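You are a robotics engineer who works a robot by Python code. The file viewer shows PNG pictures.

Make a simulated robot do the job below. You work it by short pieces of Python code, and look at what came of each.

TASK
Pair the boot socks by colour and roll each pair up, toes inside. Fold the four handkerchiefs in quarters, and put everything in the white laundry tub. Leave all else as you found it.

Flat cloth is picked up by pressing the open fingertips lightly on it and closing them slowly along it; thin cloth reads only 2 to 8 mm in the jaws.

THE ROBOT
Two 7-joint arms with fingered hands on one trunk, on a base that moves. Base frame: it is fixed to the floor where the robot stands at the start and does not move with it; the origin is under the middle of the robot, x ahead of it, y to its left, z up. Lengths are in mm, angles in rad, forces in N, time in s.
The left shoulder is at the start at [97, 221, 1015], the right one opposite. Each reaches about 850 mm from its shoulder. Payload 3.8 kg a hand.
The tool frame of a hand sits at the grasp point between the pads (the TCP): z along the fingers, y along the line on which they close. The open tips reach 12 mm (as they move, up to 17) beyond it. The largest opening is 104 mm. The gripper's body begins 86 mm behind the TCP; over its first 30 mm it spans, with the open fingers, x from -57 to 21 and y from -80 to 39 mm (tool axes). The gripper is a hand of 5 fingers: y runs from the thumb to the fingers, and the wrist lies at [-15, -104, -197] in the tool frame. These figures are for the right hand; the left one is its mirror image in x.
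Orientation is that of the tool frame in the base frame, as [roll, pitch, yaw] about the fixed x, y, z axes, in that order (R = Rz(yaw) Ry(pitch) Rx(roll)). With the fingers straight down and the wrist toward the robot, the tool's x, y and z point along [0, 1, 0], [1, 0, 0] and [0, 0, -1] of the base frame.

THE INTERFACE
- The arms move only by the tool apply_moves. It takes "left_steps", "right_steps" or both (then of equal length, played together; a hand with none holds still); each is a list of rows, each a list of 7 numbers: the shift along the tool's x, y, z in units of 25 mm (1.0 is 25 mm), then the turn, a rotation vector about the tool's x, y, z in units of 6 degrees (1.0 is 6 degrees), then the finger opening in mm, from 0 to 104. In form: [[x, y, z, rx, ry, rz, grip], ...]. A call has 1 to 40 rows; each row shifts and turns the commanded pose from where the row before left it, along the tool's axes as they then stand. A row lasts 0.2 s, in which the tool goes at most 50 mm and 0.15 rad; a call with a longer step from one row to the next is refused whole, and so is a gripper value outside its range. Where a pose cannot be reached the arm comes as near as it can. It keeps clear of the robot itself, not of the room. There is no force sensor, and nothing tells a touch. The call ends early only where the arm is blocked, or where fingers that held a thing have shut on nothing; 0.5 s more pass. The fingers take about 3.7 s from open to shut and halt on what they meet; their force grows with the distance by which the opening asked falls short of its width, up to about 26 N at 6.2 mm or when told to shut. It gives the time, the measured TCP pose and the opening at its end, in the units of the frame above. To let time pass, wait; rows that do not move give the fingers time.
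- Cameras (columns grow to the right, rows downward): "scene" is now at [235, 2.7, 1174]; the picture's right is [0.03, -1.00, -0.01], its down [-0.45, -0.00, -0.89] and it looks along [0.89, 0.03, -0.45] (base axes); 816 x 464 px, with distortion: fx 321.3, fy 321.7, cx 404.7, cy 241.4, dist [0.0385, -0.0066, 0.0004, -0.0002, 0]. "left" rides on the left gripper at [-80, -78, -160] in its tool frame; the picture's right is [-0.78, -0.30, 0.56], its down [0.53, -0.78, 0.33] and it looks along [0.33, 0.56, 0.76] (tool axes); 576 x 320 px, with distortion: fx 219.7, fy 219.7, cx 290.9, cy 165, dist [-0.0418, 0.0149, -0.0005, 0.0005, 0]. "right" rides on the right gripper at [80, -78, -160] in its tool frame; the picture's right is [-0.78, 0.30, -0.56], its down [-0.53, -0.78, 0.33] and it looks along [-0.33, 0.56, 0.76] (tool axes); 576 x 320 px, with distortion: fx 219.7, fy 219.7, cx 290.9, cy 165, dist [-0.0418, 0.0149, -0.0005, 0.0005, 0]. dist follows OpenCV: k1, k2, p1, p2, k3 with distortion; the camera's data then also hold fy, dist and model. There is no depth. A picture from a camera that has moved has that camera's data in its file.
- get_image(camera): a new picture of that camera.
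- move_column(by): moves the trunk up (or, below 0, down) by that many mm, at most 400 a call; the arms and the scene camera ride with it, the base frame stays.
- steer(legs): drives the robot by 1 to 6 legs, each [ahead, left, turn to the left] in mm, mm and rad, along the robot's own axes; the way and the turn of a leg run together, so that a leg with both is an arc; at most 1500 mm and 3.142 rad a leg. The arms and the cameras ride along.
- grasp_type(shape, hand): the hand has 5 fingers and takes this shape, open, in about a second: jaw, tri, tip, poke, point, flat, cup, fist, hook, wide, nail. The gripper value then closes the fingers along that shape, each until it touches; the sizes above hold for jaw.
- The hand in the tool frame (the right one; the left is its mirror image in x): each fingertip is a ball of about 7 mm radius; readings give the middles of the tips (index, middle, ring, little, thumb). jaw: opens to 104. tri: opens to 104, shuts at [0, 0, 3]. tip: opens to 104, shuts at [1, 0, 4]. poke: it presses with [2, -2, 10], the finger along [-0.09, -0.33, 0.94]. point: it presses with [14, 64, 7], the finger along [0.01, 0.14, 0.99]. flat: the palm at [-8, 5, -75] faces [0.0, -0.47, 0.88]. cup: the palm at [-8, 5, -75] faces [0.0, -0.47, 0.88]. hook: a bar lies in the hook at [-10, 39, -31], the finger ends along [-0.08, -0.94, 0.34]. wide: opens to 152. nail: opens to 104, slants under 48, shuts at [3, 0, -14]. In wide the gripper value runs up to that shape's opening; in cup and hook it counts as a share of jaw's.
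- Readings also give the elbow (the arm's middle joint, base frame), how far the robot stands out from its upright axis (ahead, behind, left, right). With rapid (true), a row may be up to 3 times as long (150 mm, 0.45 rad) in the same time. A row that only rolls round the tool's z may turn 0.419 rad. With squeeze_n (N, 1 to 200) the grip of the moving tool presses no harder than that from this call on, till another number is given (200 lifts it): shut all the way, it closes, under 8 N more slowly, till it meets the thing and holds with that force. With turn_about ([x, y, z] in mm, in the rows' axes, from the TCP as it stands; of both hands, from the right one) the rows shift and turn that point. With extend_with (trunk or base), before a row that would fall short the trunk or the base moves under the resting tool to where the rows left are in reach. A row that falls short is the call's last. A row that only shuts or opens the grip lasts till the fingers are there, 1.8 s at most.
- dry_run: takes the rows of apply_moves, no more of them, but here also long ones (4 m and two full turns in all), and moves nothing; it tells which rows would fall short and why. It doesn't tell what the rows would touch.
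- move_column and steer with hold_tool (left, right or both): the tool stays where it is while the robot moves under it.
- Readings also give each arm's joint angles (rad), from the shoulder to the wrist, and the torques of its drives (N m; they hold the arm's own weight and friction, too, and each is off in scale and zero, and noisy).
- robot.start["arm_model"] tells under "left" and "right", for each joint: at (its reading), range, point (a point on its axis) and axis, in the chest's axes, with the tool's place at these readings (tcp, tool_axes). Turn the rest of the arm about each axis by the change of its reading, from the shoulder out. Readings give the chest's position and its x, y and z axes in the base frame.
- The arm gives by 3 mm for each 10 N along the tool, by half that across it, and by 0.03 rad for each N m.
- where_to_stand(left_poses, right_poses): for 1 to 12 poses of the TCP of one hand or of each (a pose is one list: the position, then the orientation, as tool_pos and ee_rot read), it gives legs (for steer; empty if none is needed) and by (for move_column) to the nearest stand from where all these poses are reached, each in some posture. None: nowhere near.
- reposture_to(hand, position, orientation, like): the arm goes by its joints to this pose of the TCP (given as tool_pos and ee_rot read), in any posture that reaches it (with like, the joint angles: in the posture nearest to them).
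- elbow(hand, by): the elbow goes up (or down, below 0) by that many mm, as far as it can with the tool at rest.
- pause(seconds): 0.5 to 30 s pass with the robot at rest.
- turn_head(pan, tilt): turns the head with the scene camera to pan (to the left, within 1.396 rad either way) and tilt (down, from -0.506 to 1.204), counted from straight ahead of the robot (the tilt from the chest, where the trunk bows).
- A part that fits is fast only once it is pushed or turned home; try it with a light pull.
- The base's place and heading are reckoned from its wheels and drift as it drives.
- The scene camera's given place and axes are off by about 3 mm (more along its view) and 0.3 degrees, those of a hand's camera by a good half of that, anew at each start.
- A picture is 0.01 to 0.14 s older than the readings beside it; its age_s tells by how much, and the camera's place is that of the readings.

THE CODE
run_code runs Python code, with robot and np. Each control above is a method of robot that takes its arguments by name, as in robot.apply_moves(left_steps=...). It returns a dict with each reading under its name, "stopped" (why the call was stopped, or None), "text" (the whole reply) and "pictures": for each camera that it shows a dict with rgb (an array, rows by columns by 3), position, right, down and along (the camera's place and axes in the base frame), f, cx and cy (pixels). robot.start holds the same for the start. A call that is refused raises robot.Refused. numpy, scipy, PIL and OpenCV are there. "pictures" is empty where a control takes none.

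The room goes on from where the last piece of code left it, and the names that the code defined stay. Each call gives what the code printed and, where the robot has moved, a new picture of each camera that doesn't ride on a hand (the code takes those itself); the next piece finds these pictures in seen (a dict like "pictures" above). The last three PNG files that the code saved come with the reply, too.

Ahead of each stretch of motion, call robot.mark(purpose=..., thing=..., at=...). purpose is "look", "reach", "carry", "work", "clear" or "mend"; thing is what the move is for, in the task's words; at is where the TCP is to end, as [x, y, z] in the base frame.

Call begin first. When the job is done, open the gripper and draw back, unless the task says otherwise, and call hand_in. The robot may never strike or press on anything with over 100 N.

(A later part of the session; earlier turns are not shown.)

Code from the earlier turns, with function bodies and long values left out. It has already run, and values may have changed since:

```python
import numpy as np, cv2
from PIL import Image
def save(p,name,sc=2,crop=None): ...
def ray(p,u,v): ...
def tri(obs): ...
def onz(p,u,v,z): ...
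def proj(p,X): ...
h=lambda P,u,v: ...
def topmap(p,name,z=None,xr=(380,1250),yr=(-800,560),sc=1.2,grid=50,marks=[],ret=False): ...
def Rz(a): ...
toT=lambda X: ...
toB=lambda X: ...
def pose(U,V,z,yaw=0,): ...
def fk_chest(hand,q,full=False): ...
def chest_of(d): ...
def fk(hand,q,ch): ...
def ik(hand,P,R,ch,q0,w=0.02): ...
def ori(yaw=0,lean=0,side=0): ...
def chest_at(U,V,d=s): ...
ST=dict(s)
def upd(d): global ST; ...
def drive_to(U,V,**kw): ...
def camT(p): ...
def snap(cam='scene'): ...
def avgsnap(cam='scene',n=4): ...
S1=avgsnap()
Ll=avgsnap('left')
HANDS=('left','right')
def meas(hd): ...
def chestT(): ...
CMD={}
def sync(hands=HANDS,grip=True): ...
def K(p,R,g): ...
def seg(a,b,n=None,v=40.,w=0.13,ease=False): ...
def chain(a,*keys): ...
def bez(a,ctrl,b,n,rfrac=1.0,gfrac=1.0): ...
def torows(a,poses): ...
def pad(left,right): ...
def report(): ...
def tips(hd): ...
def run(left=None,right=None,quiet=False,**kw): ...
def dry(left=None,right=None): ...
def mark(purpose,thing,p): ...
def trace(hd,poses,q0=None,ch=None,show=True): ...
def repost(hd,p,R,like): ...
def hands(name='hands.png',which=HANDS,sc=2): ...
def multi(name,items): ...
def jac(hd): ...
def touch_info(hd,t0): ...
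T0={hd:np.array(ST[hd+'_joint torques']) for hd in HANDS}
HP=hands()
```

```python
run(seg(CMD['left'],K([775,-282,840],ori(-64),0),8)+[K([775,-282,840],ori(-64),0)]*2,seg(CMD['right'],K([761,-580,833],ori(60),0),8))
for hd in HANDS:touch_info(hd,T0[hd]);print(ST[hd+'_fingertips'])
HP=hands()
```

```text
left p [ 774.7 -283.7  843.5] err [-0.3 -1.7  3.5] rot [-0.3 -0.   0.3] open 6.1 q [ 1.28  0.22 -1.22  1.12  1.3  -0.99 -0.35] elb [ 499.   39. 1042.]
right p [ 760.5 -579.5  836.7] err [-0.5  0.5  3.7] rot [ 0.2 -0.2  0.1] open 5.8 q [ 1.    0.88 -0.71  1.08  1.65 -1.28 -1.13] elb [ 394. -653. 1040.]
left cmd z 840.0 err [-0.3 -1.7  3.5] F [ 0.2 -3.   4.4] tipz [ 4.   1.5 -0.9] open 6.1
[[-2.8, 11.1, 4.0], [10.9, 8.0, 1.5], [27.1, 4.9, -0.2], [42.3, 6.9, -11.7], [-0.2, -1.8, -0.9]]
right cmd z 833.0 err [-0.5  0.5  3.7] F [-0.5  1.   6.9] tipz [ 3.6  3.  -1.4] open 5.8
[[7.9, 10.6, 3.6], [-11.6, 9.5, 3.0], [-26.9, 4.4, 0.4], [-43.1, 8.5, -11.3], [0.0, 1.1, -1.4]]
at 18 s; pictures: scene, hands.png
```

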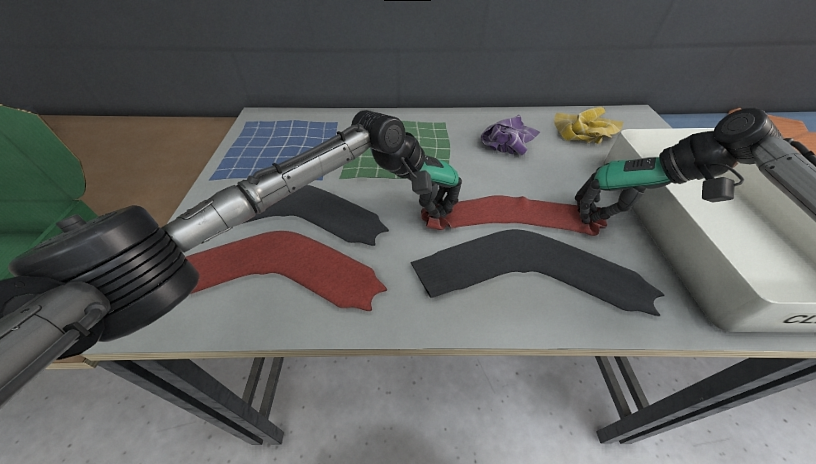

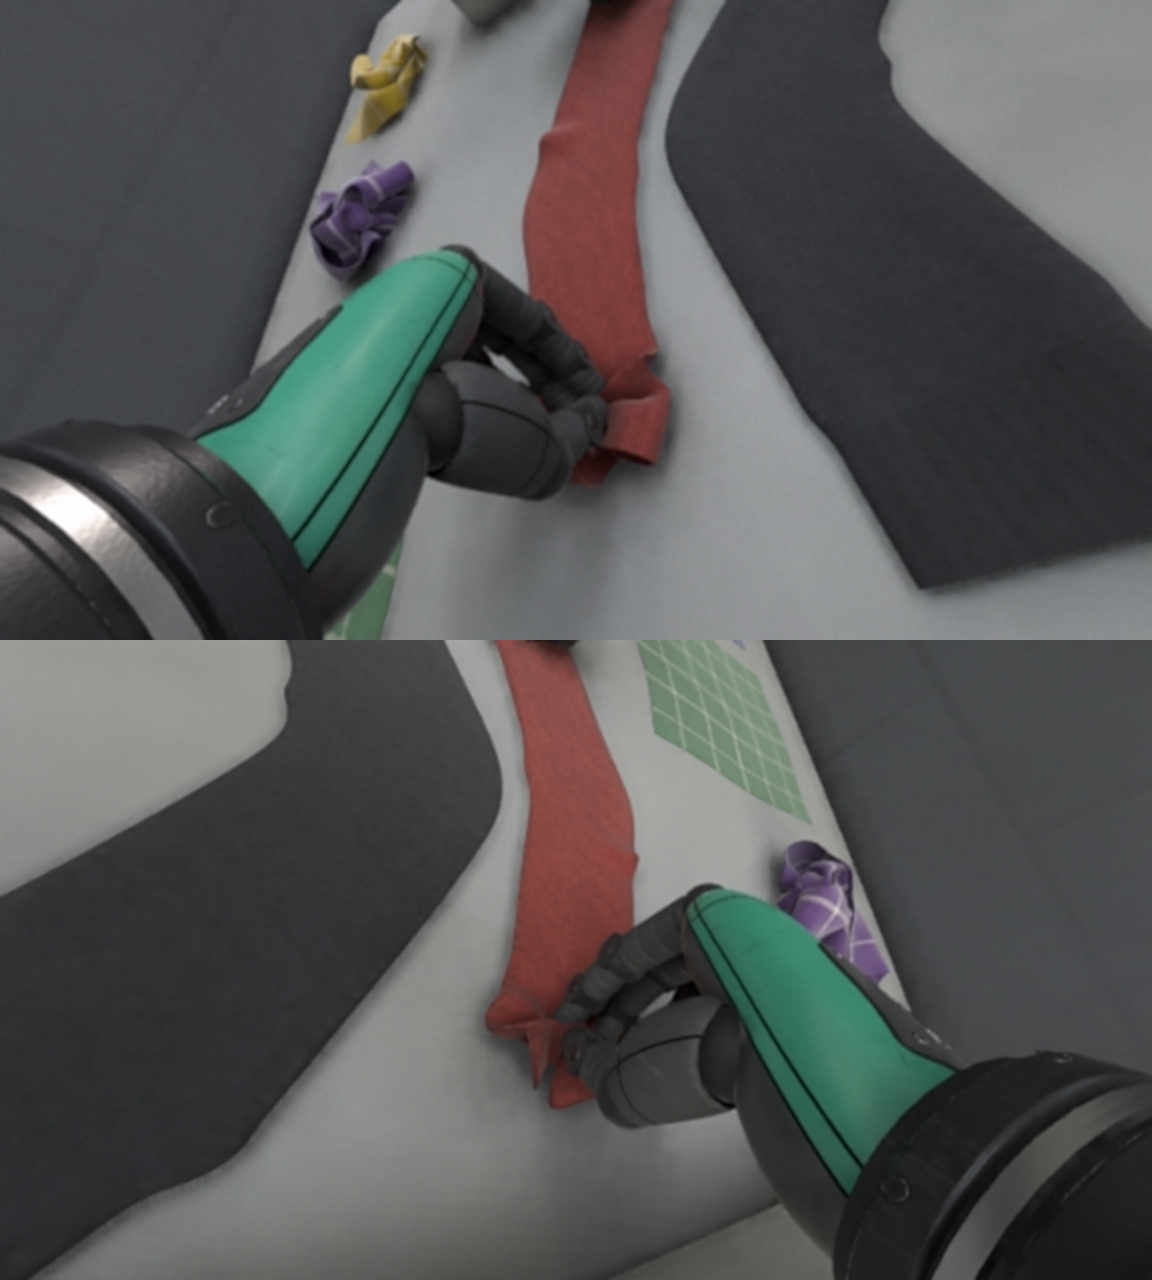

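```python
mark('carry','red boot sock',[650,-108,925])
L=bez(CMD['left'],[[775,-285,980],[690,60,980]],K([668,152,930],ori(-64),0),18)
R_=bez(CMD['right'],[[761,-570,975],[672,-210,975]],K([650,-108,925],ori(60),0),18)
dry(L,R_)
run(L,R_)
HP=hands();S=avgsnap();save(S,'s.png',4,(100,120,460,350))
```

```text
every row is in reach
left fingertips at the last pose, as now bent (base frame): [[627.0, 276.0, 926.0], [636.0, 287.0, 927.0], [647.0, 299.0, 930.0], [660.0, 306.0, 942.0], [621.0, 287.0, 931.0]]
right fingertips at the last pose, as now bent (base frame): [[654.0, 40.0, 921.0], [672.0, 34.0, 922.0], [685.0, 24.0, 924.0], [701.0, 21.0, 937.0], [658.0, 29.0, 927.0]]
left p [668.2 151.4 929.7] err [ 0.2 -0.6 -0.3] rot [-0.3 -0.   0. ] open 0.0 q [ 1.    1.35 -0.82  1.59  1.97 -1.25 -1.01] elb [ 308.  283. 1114.]
right p [ 650.1 -108.7  924.7] err [ 0.1 -0.7 -0.3] rot [-0.1 -0.1  0. ] open 3.6 q [ 1.2   0.27 -1.11  1.72  0.98 -1.28  0.19] elb [ 486. -494. 1024.]
at 23 s; pictures: scene, hands.png, s.png
```

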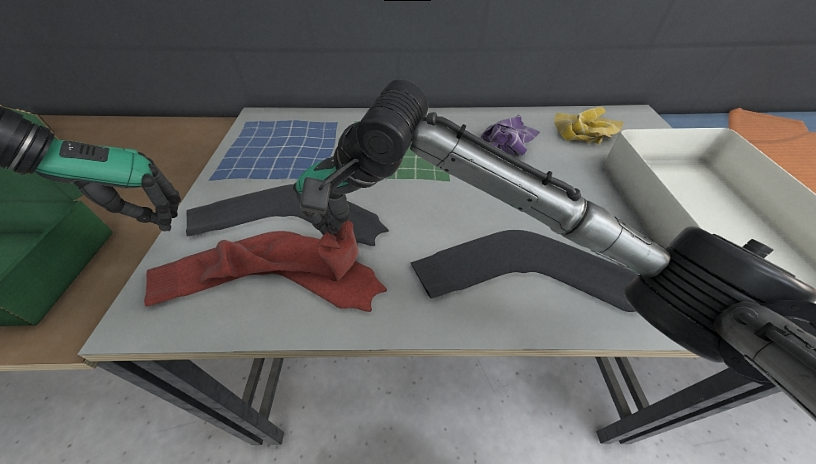

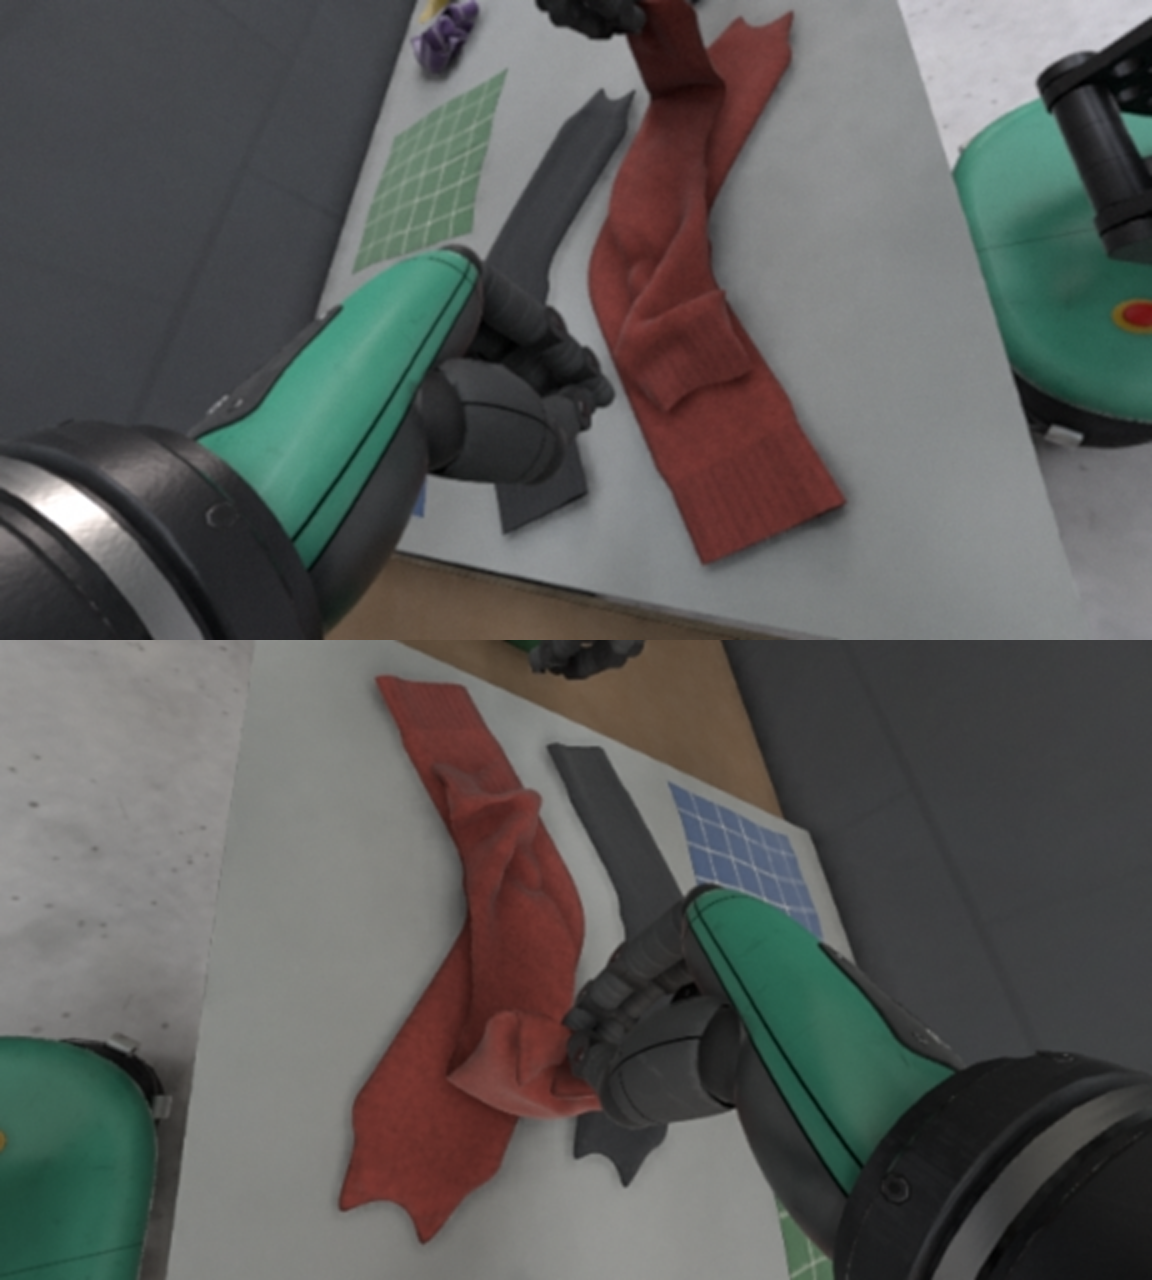

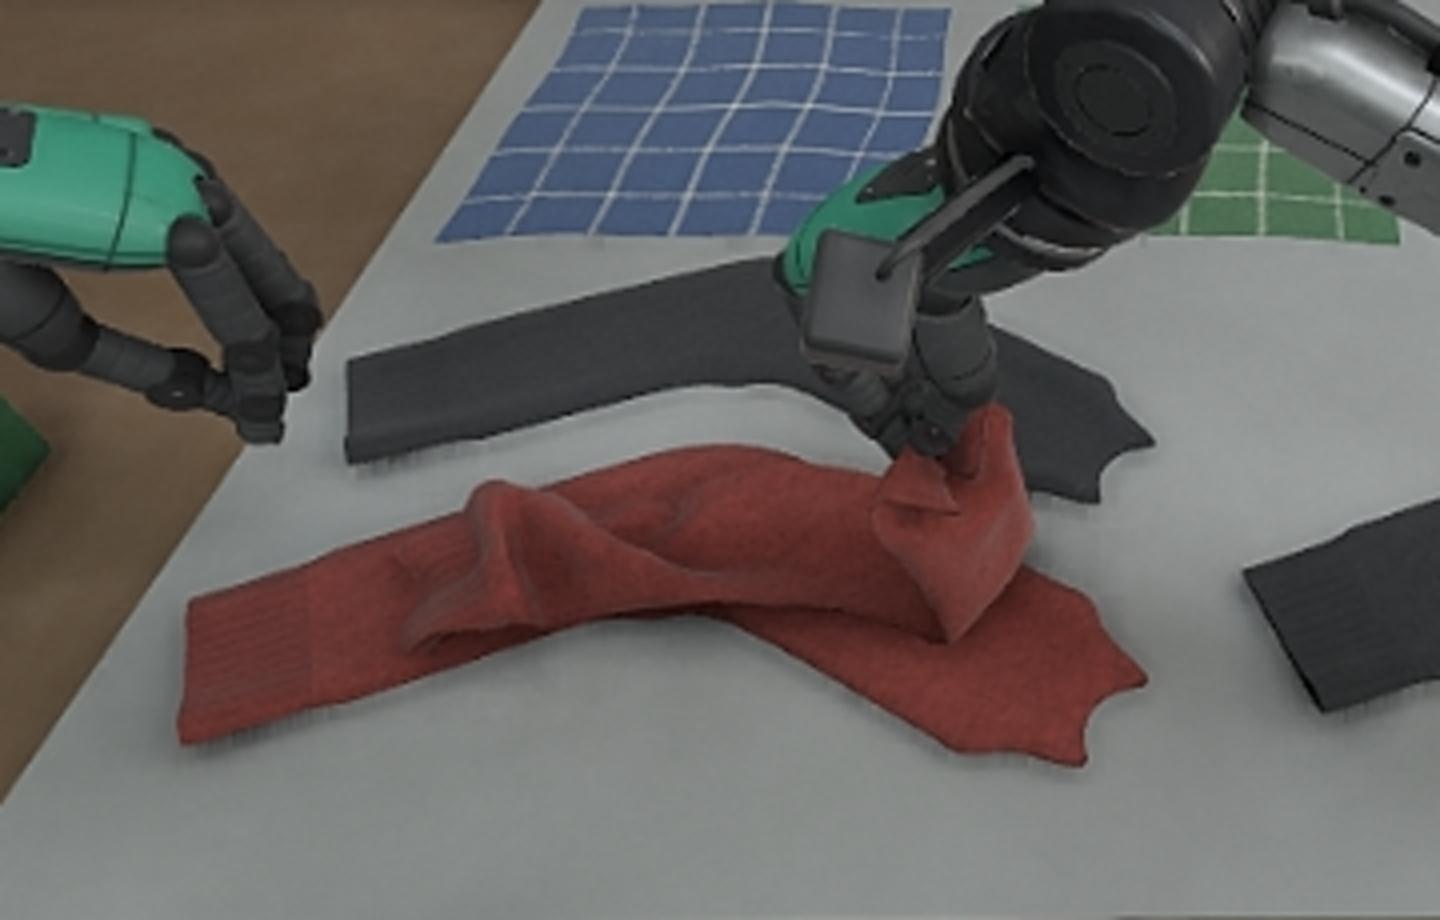

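```python
print(ST['left_fingertips'],ST['right_fingertips'])
kw=dict(z=835,xr=(550,790),yr=(-210,250),sc=2.2)
def vmulti(name,items):
    ims=[]
    for i,(p,kw) in enumerate(items):
        topmap(p,f'/tmp/m{i}.jpg',**kw);ims.append(Image.open(f'/tmp/m{i}.jpg').copy())
    H=sum(a.height for a in ims);W=max(a.width for a in ims);I=Image.new('RGB',(W,H));y=0
    for a in ims:I.paste(a,(0,y));y+=a.height
    I.save(name)
vmulti('m.png',[(S,kw),(HP['left'],kw),(HP['right'],kw)])
def hc(P,u,v,sc,x0,y0):return (P,(u+.5)/sc-.5+x0,(v+.5)/sc-.5+y0)
for n,o in dict(cuffnear=[hc(S,410,648,4,100,120),h(HP['left'],750,374),h(HP['right'],434,768-640)],
  cufffar=[hc(S,388,555,4,100,120),h(HP['left'],670,412)],
  ridgetop=[hc(S,492,482,4,100,120),h(HP['left'],620,345),h(HP['right'],538,795-640)],
  ridgenear=[hc(S,535,620,4,100,120),h(HP['left'],724,291),h(HP['right'],452,830-640)],
  lowcuffA=[hc(S,190,603,4,100,120),h(HP['left'],703,565),h(HP['right'],466,687-640)],
  lowcuffB=[hc(S,180,742,4,100,120),h(HP['left'],846,503),h(HP['right'],376,677-640)],
  lowtoeA=[hc(S,1147,684,4,100,120),h(HP['right'],424,1243-640)],
  lowtoeB=[hc(S,1086,764,4,100,120),h(HP['right'],340,1208-640),h(HP['left'],793,12)],
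  ).items():
    X,e=tri(o);print(n,X.round(1),e)
```

```text
[[-6.3, 6.5, 4.3], [11.8, 6.5, 3.7], [27.5, 3.7, -0.2], [43.1, 6.1, -12.2], [1.5, 6.4, -3.2]] [[1.8, 10.7, 3.7], [-12.4, 9.1, 4.6], [-26.4, 4.7, 0.2], [-43.0, 6.4, -12.2], [-4.1, 0.6, -0.7]]
cuffnear [623.2 112.4 836.6] [3.0, 1.1, 2.3]
cufffar [668.1 134.9 845.6] [0.3, 0.3]
ridgetop [694.   94.4 861.2] [1.6, 1.0, 2.6]
ridgenear [633.3  60.4 842.1] [3.3, 0.5, 3.7]
lowcuffA [652.7 216.2 832. ] [1.1, 0.8, 1.8]
lowcuffB [581.8 180.1 836.9] [2.1, 0.4, 2.1]
lowtoeA [ 610.8 -189.5  828.9] [0.8, 0.8]
lowtoeB [ 572.5 -166.3  833.1] [1.5, 2.2, 1.4]
at 23 s; pictures: m.png
```

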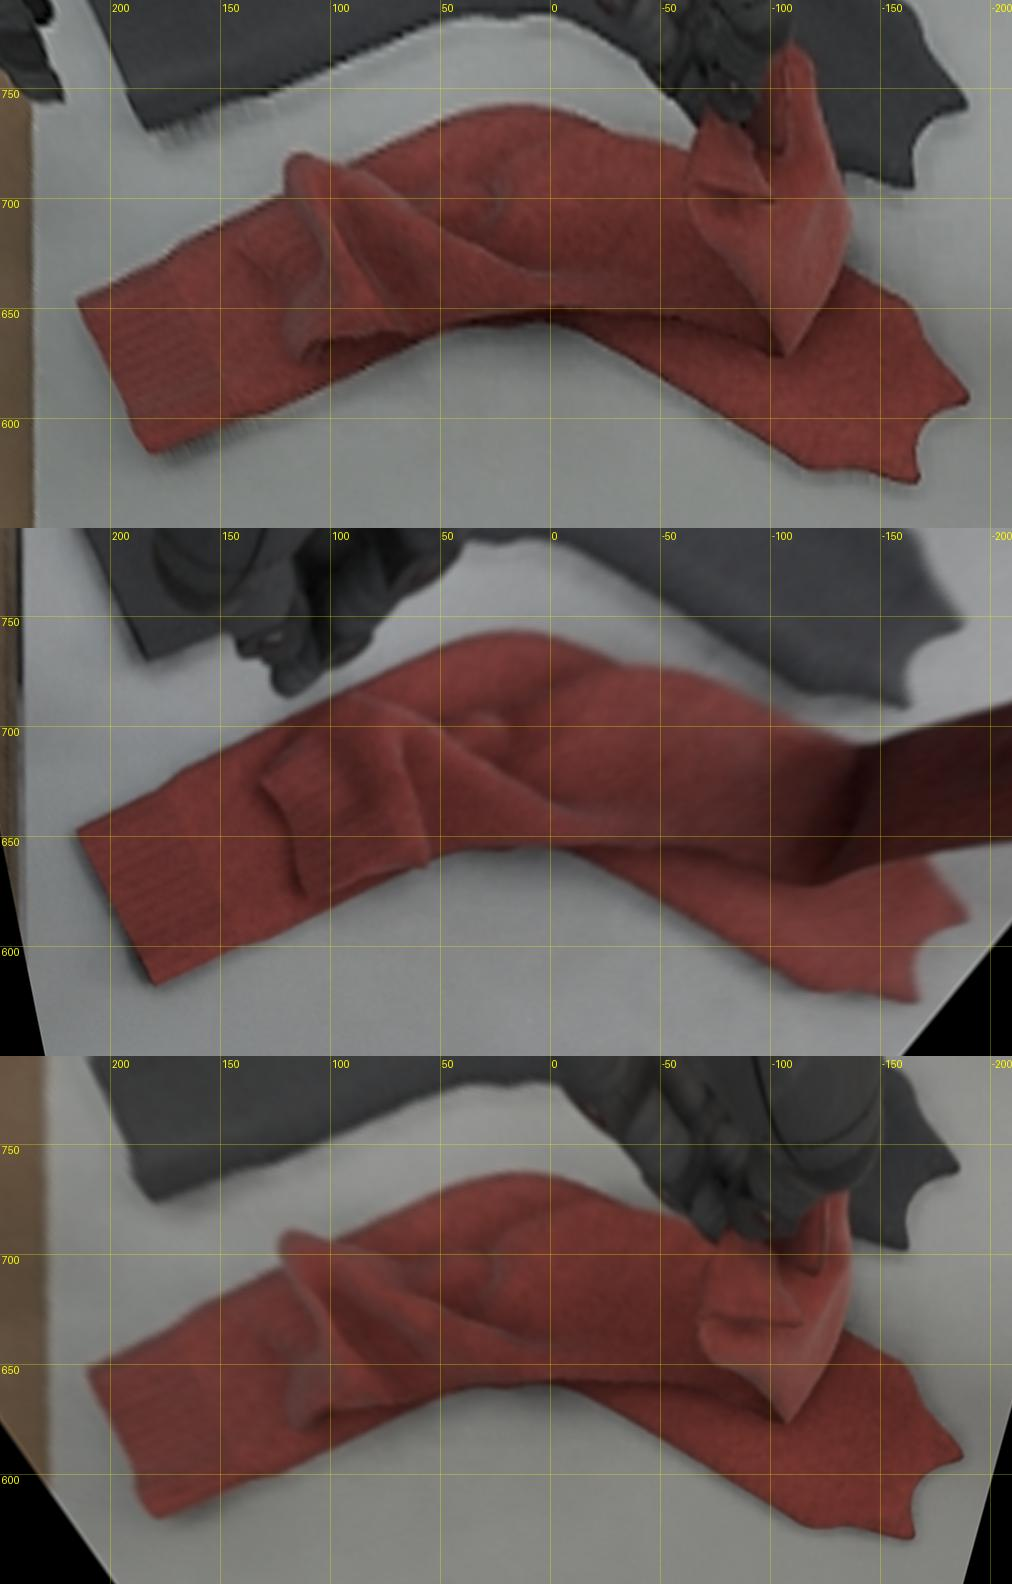

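```python
mark('mend','red boot sock',[650,100,846])
L=seg(CMD['left'],K([655,112,885],ori(-70),50),6)+seg(K([655,112,885],ori(-70),50),K([650,100,862],ori(-70),50),3)
L+=seg(L[-1],K([650,100,846],ori(-70),50),2)
run(L,[CMD['right']],squeeze_n=8)
print(ST['left_fingertips'],ST['right_fingertips'])
HP=hands()
```

```text
left p [650.4  99.9 845.4] err [ 0.4 -0.1 -0.6] rot [-0.1  0.1  0.1] open 47.9 q [ 0.92  1.31 -0.96  1.68  1.94 -1.07 -1.09] elb [ 312.  279. 1094.]
right p [ 649.5 -108.1  925. ] err [-0.5 -0.1  0. ] rot [-0.1 -0.1  0. ] open 2.2 q [ 1.2   0.27 -1.11  1.73  0.98 -1.29  0.2 ] elb [ 486. -494. 1023.]
[[-6.3, 31.8, 4.3], [11.7, 32.0, 4.0], [26.7, 32.5, -0.5], [43.6, 35.3, -12.1], [-0.3, -32.0, 3.0]] [[6.4, 9.6, 4.5], [-10.7, 9.8, 5.8], [-27.4, 2.5, 1.3], [-43.5, 4.8, -12.7], [-1.3, 0.6, 0.2]]
at 25 s; pictures: scene, hands.png
```

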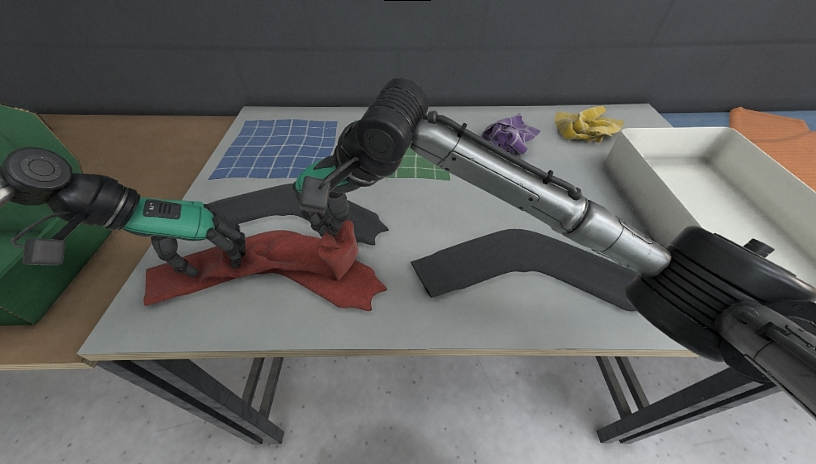

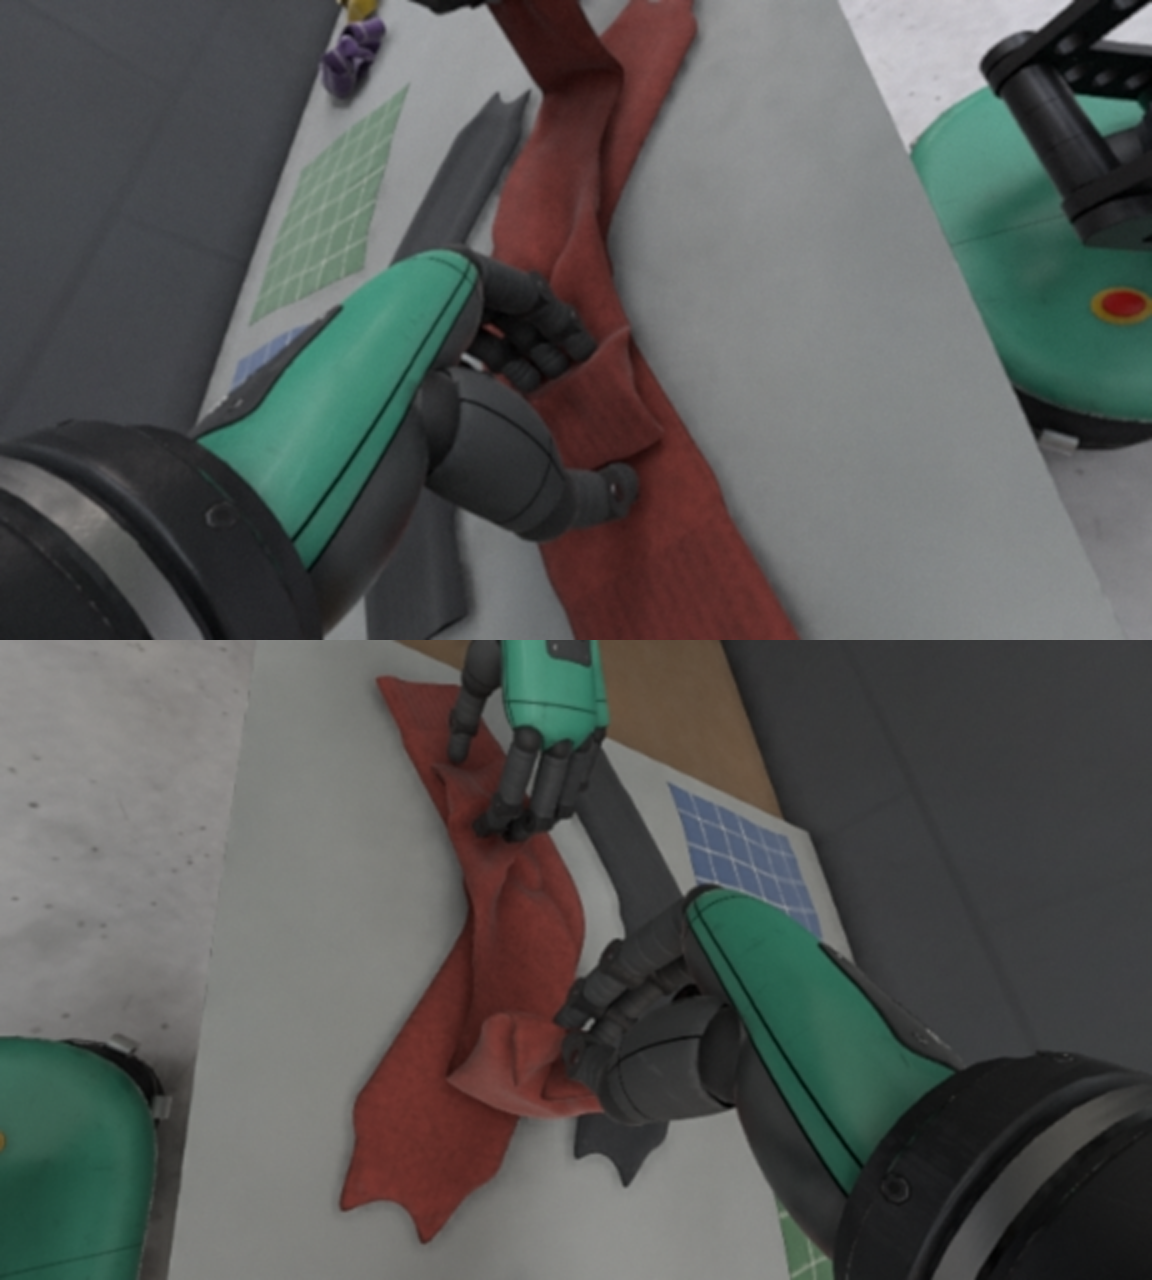

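```python
run(seg(CMD['left'],K([650,100,844],ori(-70),0),8)+[K([650,100,844],ori(-70),0)],None,squeeze_n=8)
print(ST['left_fingertips'],ST['right_fingertips'])
HP=hands()
```

```text
left p [650.5 100.1 844.2] err [0.5 0.1 0.2] rot [-0.1  0.1  0.1] open 16.9 q [ 0.92  1.31 -0.96  1.67  1.94 -1.07 -1.09] elb [ 312.  279. 1094.]
right p [ 649.4 -108.2  925. ] err [-0.6 -0.2  0. ] rot [-0.1 -0.1  0. ] open 2.2 q [ 1.2   0.27 -1.11  1.73  0.98 -1.29  0.2 ] elb [ 486. -494. 1023.]
[[-6.5, 13.0, 3.4], [10.8, 13.9, 2.1], [26.9, 12.0, 0.1], [42.8, 13.7, -11.4], [-1.2, -7.4, -0.6]] [[6.4, 9.6, 4.5], [-10.7, 9.8, 5.8], [-27.4, 2.5, 1.3], [-43.5, 4.8, -12.7], [-1.3, 0.6, 0.2]]
at 31 s; pictures: scene, hands.png
```

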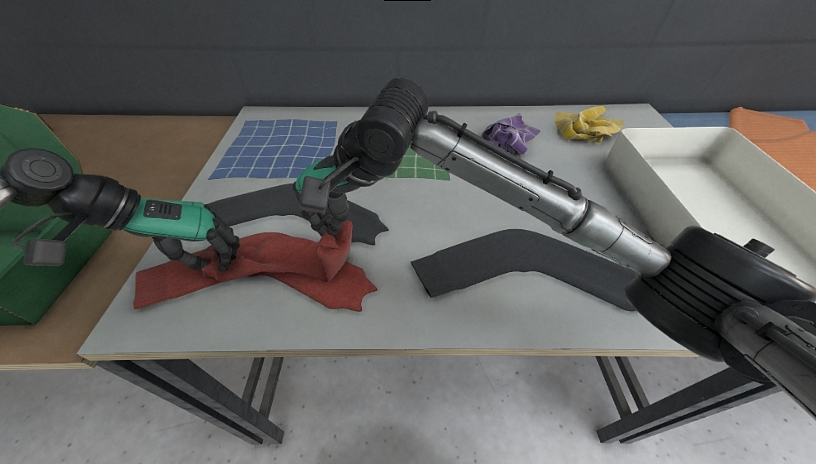

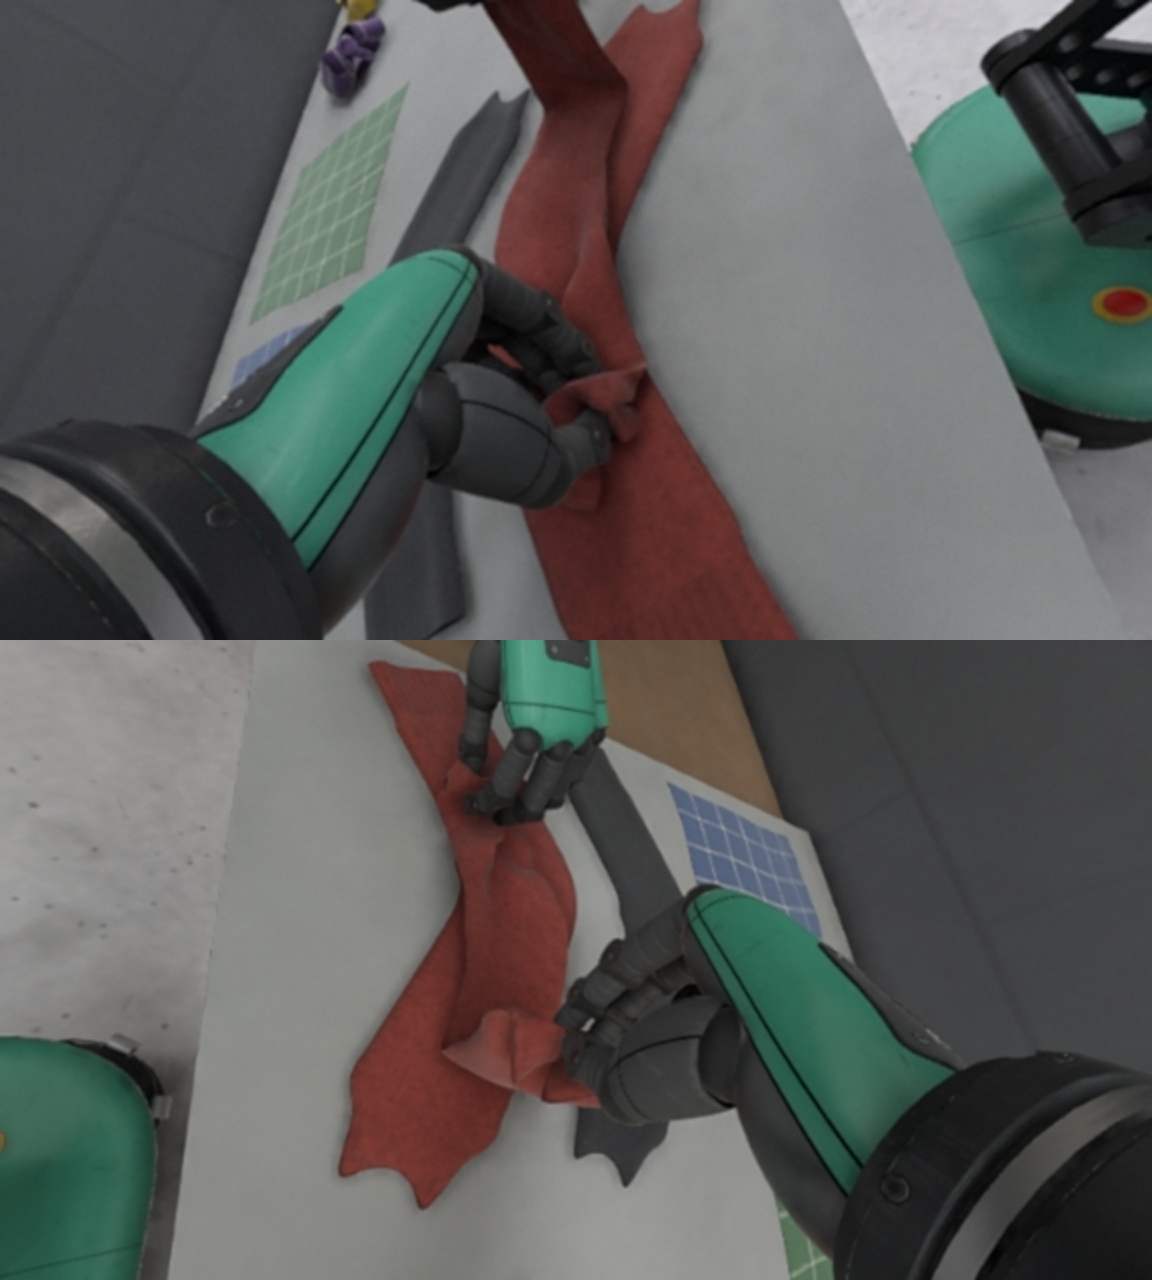

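```python
mark('carry','red boot sock',[655,170,925])
L=bez(CMD['left'],[[652,100,925]],K([655,170,925],ori(-64),0),7)
R_=seg(CMD['right'],K([645,-100,922],ori(60),0),7)
run(L,R_)
print(ST['left_fingertips'],ST['right_fingertips'])
HP=hands();S=avgsnap();save(S,'s.png',4,(100,120,460,350))
```

```text
left p [655.1 170.  924.9] err [ 0.1 -0.  -0.1] rot [-0.3 -0.2  0.1] open 7.9 q [ 0.98  1.42 -0.85  1.6   2.04 -1.23 -1.08] elb [ 293.  288. 1123.]
right p [ 644.2 -100.3  922. ] err [-0.8 -0.3  0. ] rot [-0.1 -0.1  0. ] open 2.2 q [ 1.19  0.26 -1.12  1.73  0.96 -1.29  0.22] elb [ 486. -489. 1021.]
[[-6.2, 11.0, 3.6], [11.3, 10.8, 2.8], [26.9, 7.3, 0.1], [43.1, 9.7, -12.3], [-0.7, -6.3, 0.9]] [[6.4, 9.6, 4.5], [-10.7, 9.8, 5.8], [-27.4, 2.5, 1.3], [-43.5, 4.8, -12.7], [-1.3, 0.6, 0.2]]
at 34 s; pictures: scene, hands.png, s.png
```

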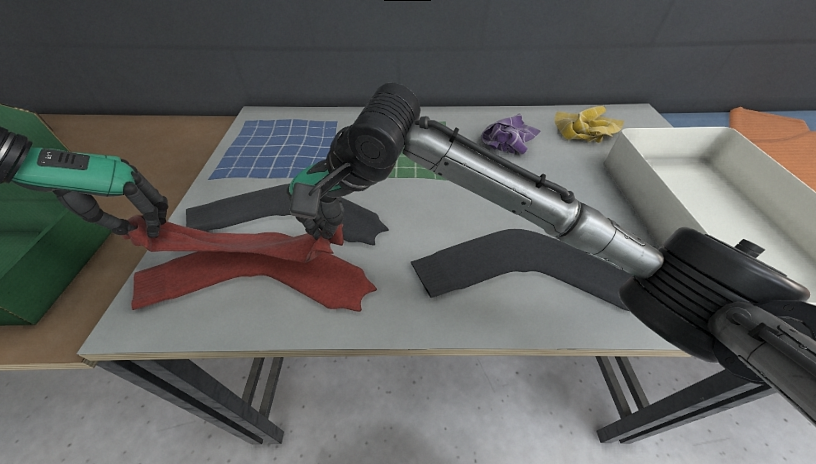

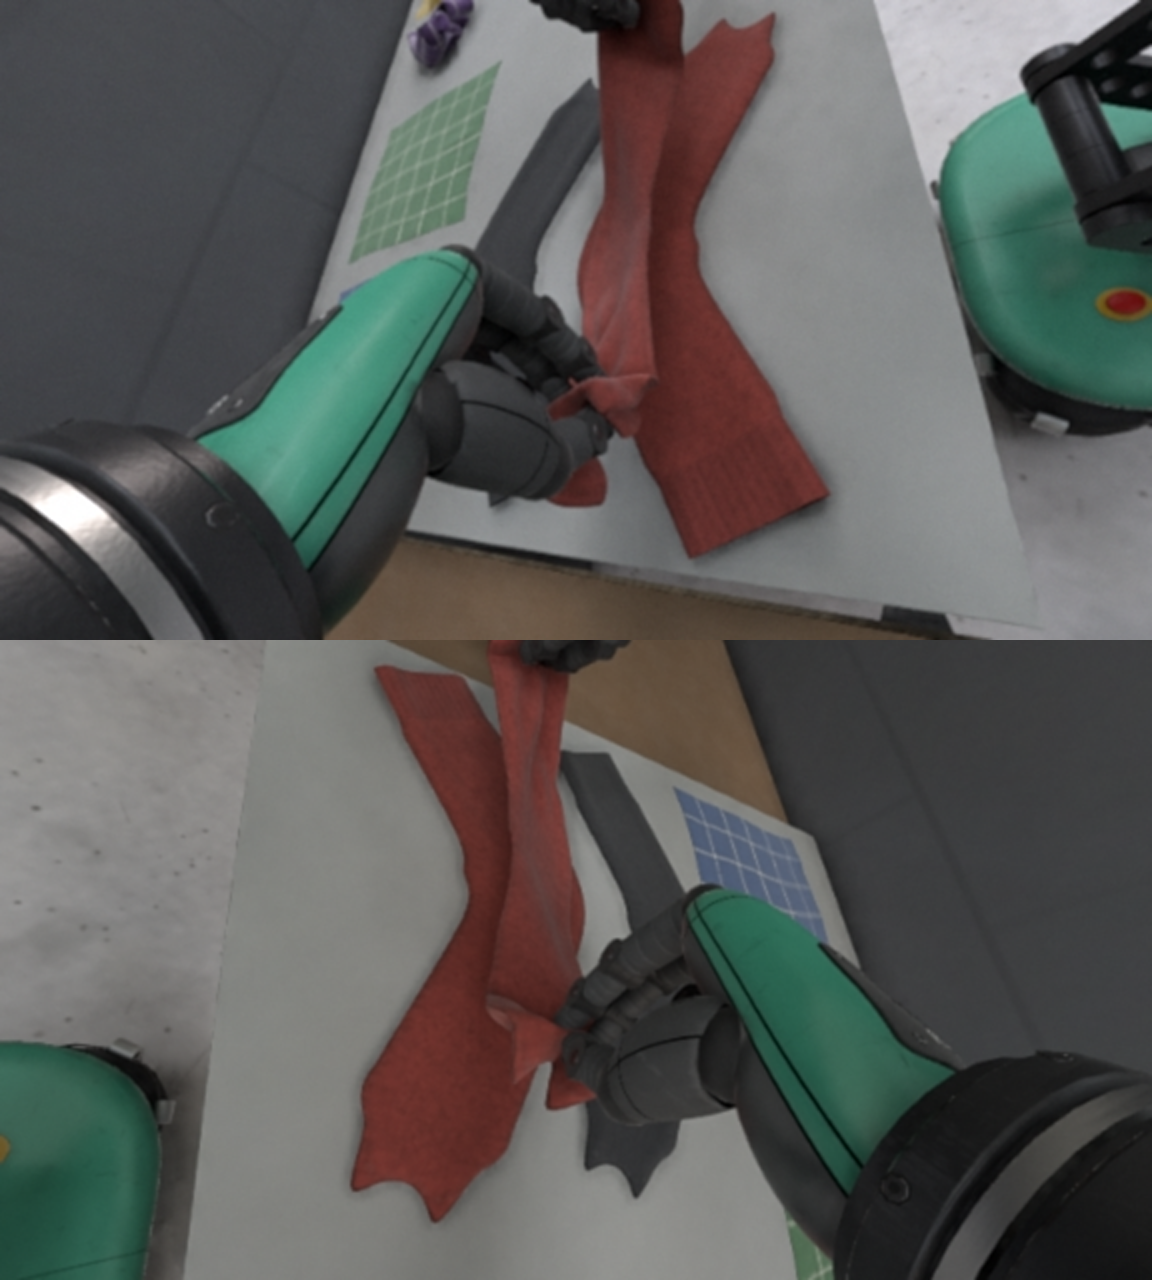

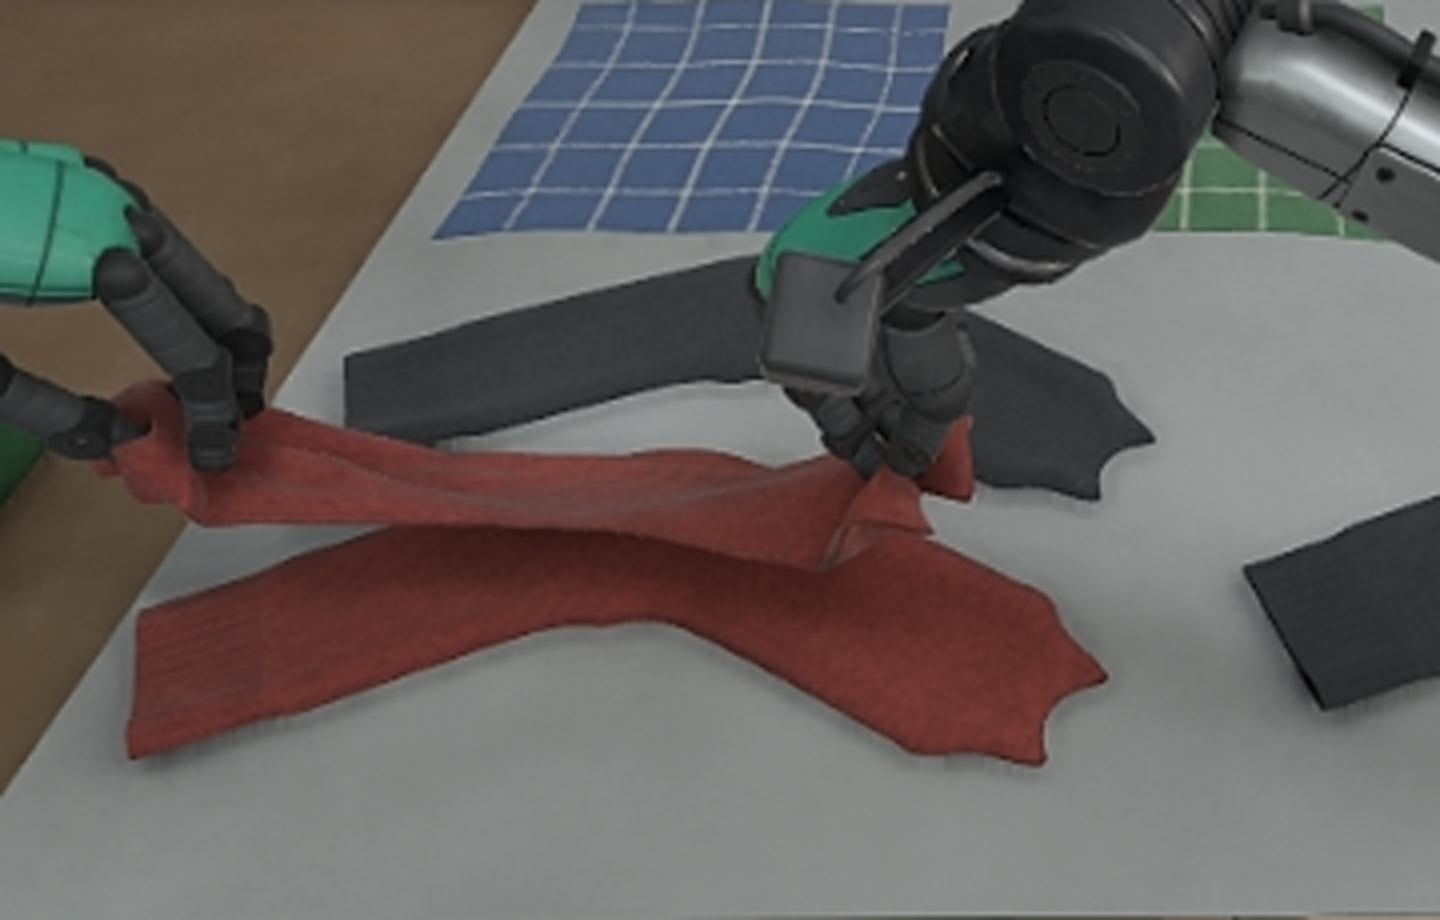

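```python
mark('carry','red boot sock',[625,-102,848])
L=bez(CMD['left'],[[700,170,895],[680,172,870]],K([633,176,851],ori(-64),0),9)
R_=bez(CMD['right'],[[690,-100,892],[670,-100,867]],K([624,-103,848],ori(60),0),9)
run(L,R_)
HP=hands();S=avgsnap();save(S,'s.png',4,(100,120,460,350))
```

```text
left p [632.3 175.5 850.1] err [-0.7 -0.5 -0.9] rot [-0.2 -0.2  0. ] open 7.6 q [ 0.8   1.46 -0.9   1.62  2.1  -1.04 -1.22] elb [ 279.  291. 1122.]
right p [ 622.9 -103.9  848.3] err [-1.1 -0.9  0.3] rot [-0.1 -0.2  0. ] open 2.2 q [ 1.06  0.31 -1.21  1.76  0.84 -1.16  0.23] elb [ 462. -503.  990.]
at 36 s; pictures: scene, hands.png, s.png
```

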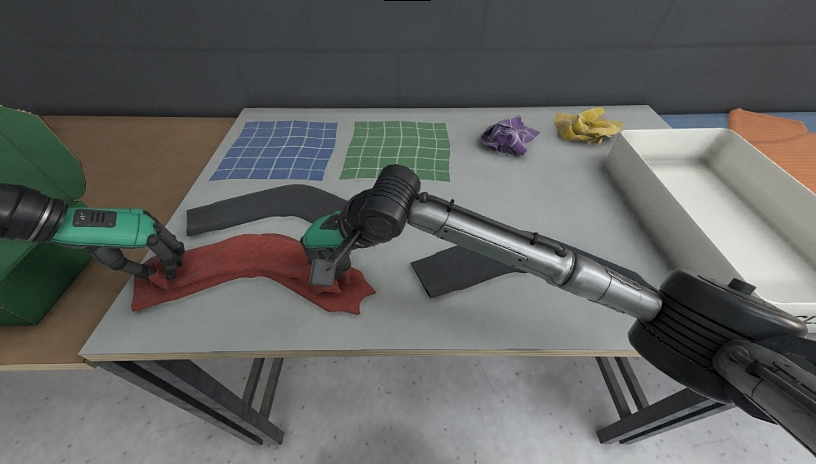

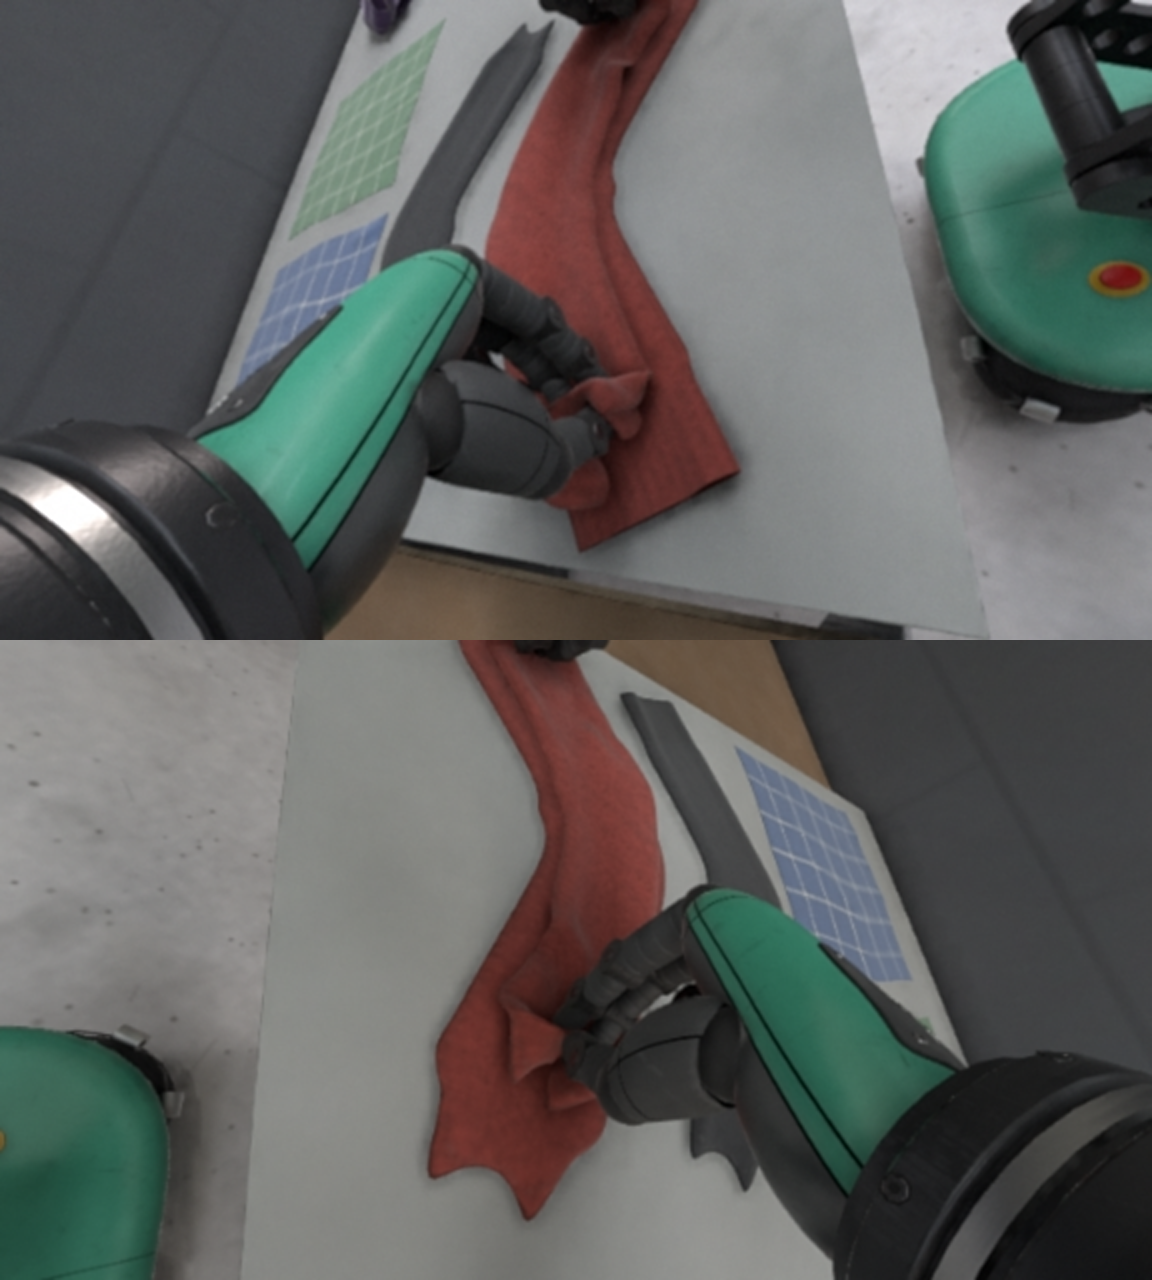

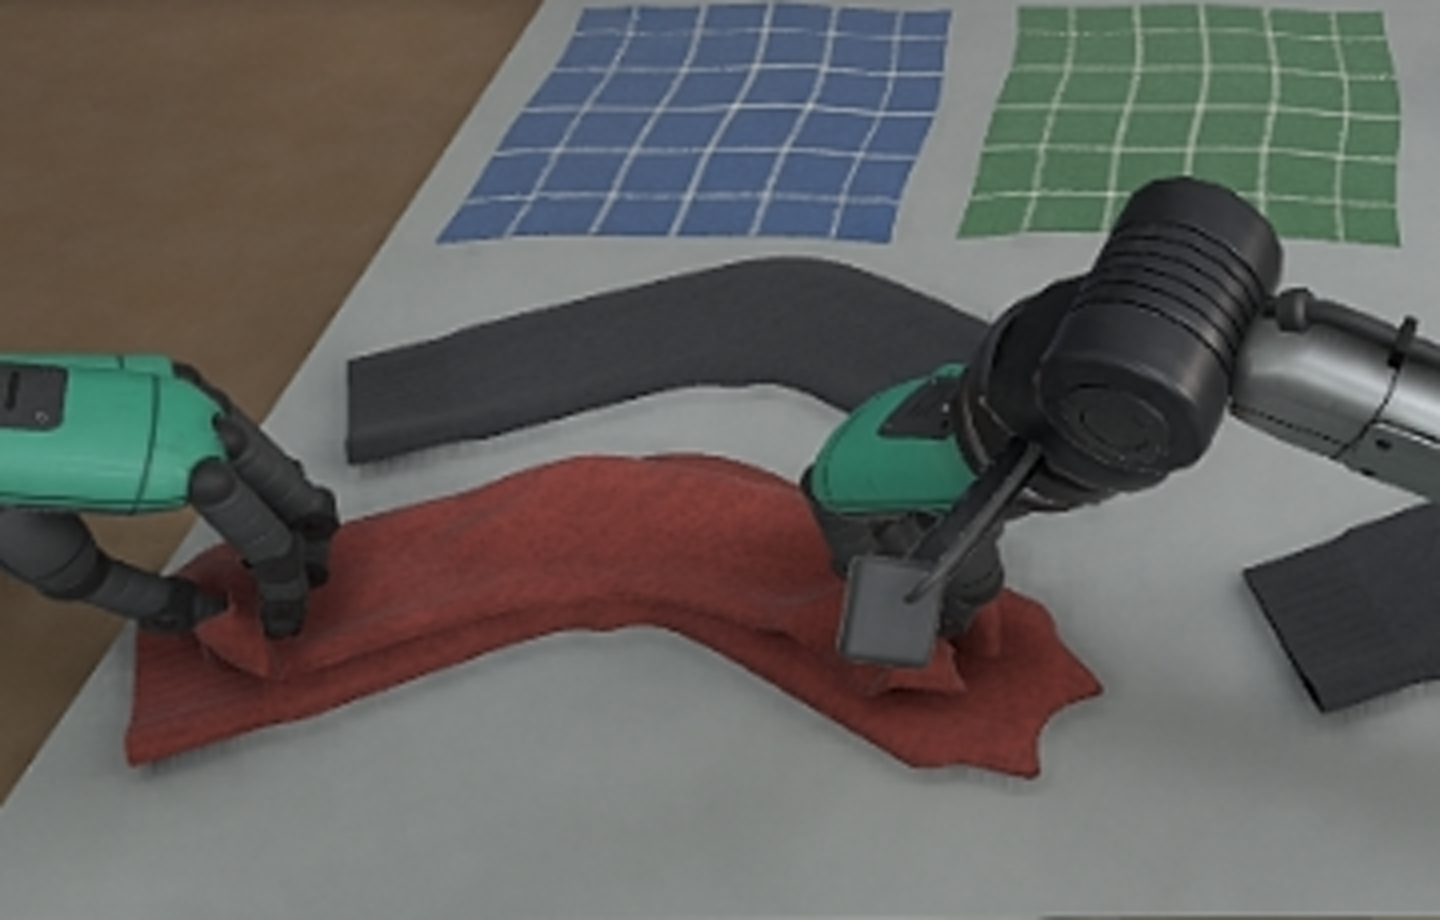

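```python
def dirv(yaw):return np.array([np.cos(np.radians(yaw)),np.sin(np.radians(yaw)),0])
mark('clear','red boot sock',[600,-135,890])
a=np.array([626,172,848.]);b=np.array([614,-111,843.])
L=chain(CMD['left'],(K(a,ori(-64),0),2),(K(a-24*dirv(-64),ori(-64),52),8),(K(a-24*dirv(-64)+[0,0,50],ori(-64),56),3))
R_=chain(CMD['right'],(K(b,ori(60),0),2),(K(b-26*dirv(60),ori(60),56),8),(K(b-30*dirv(60)+[0,0,45],ori(60),60),3))
run(L,R_)
HP=hands();S=avgsnap();save(S,'s.png',4,(100,120,460,350))
```

```text
left p [615.8 193.6 897.4] err [ 0.4  0.  -0.6] rot [-0.2 -0.2  0.1] open 54.7 q [ 0.81  1.58 -0.85  1.66  2.18 -1.1  -1.23] elb [ 257.  295. 1151.]
right p [ 598.7 -137.5  888.8] err [-0.3 -0.5  0.8] rot [-0.1  0.   0. ] open 58.3 q [ 1.07  0.43 -1.15  1.96  0.9  -1.26  0.28] elb [ 457. -537.  999.]
at 39 s; pictures: scene, hands.png, s.png
```

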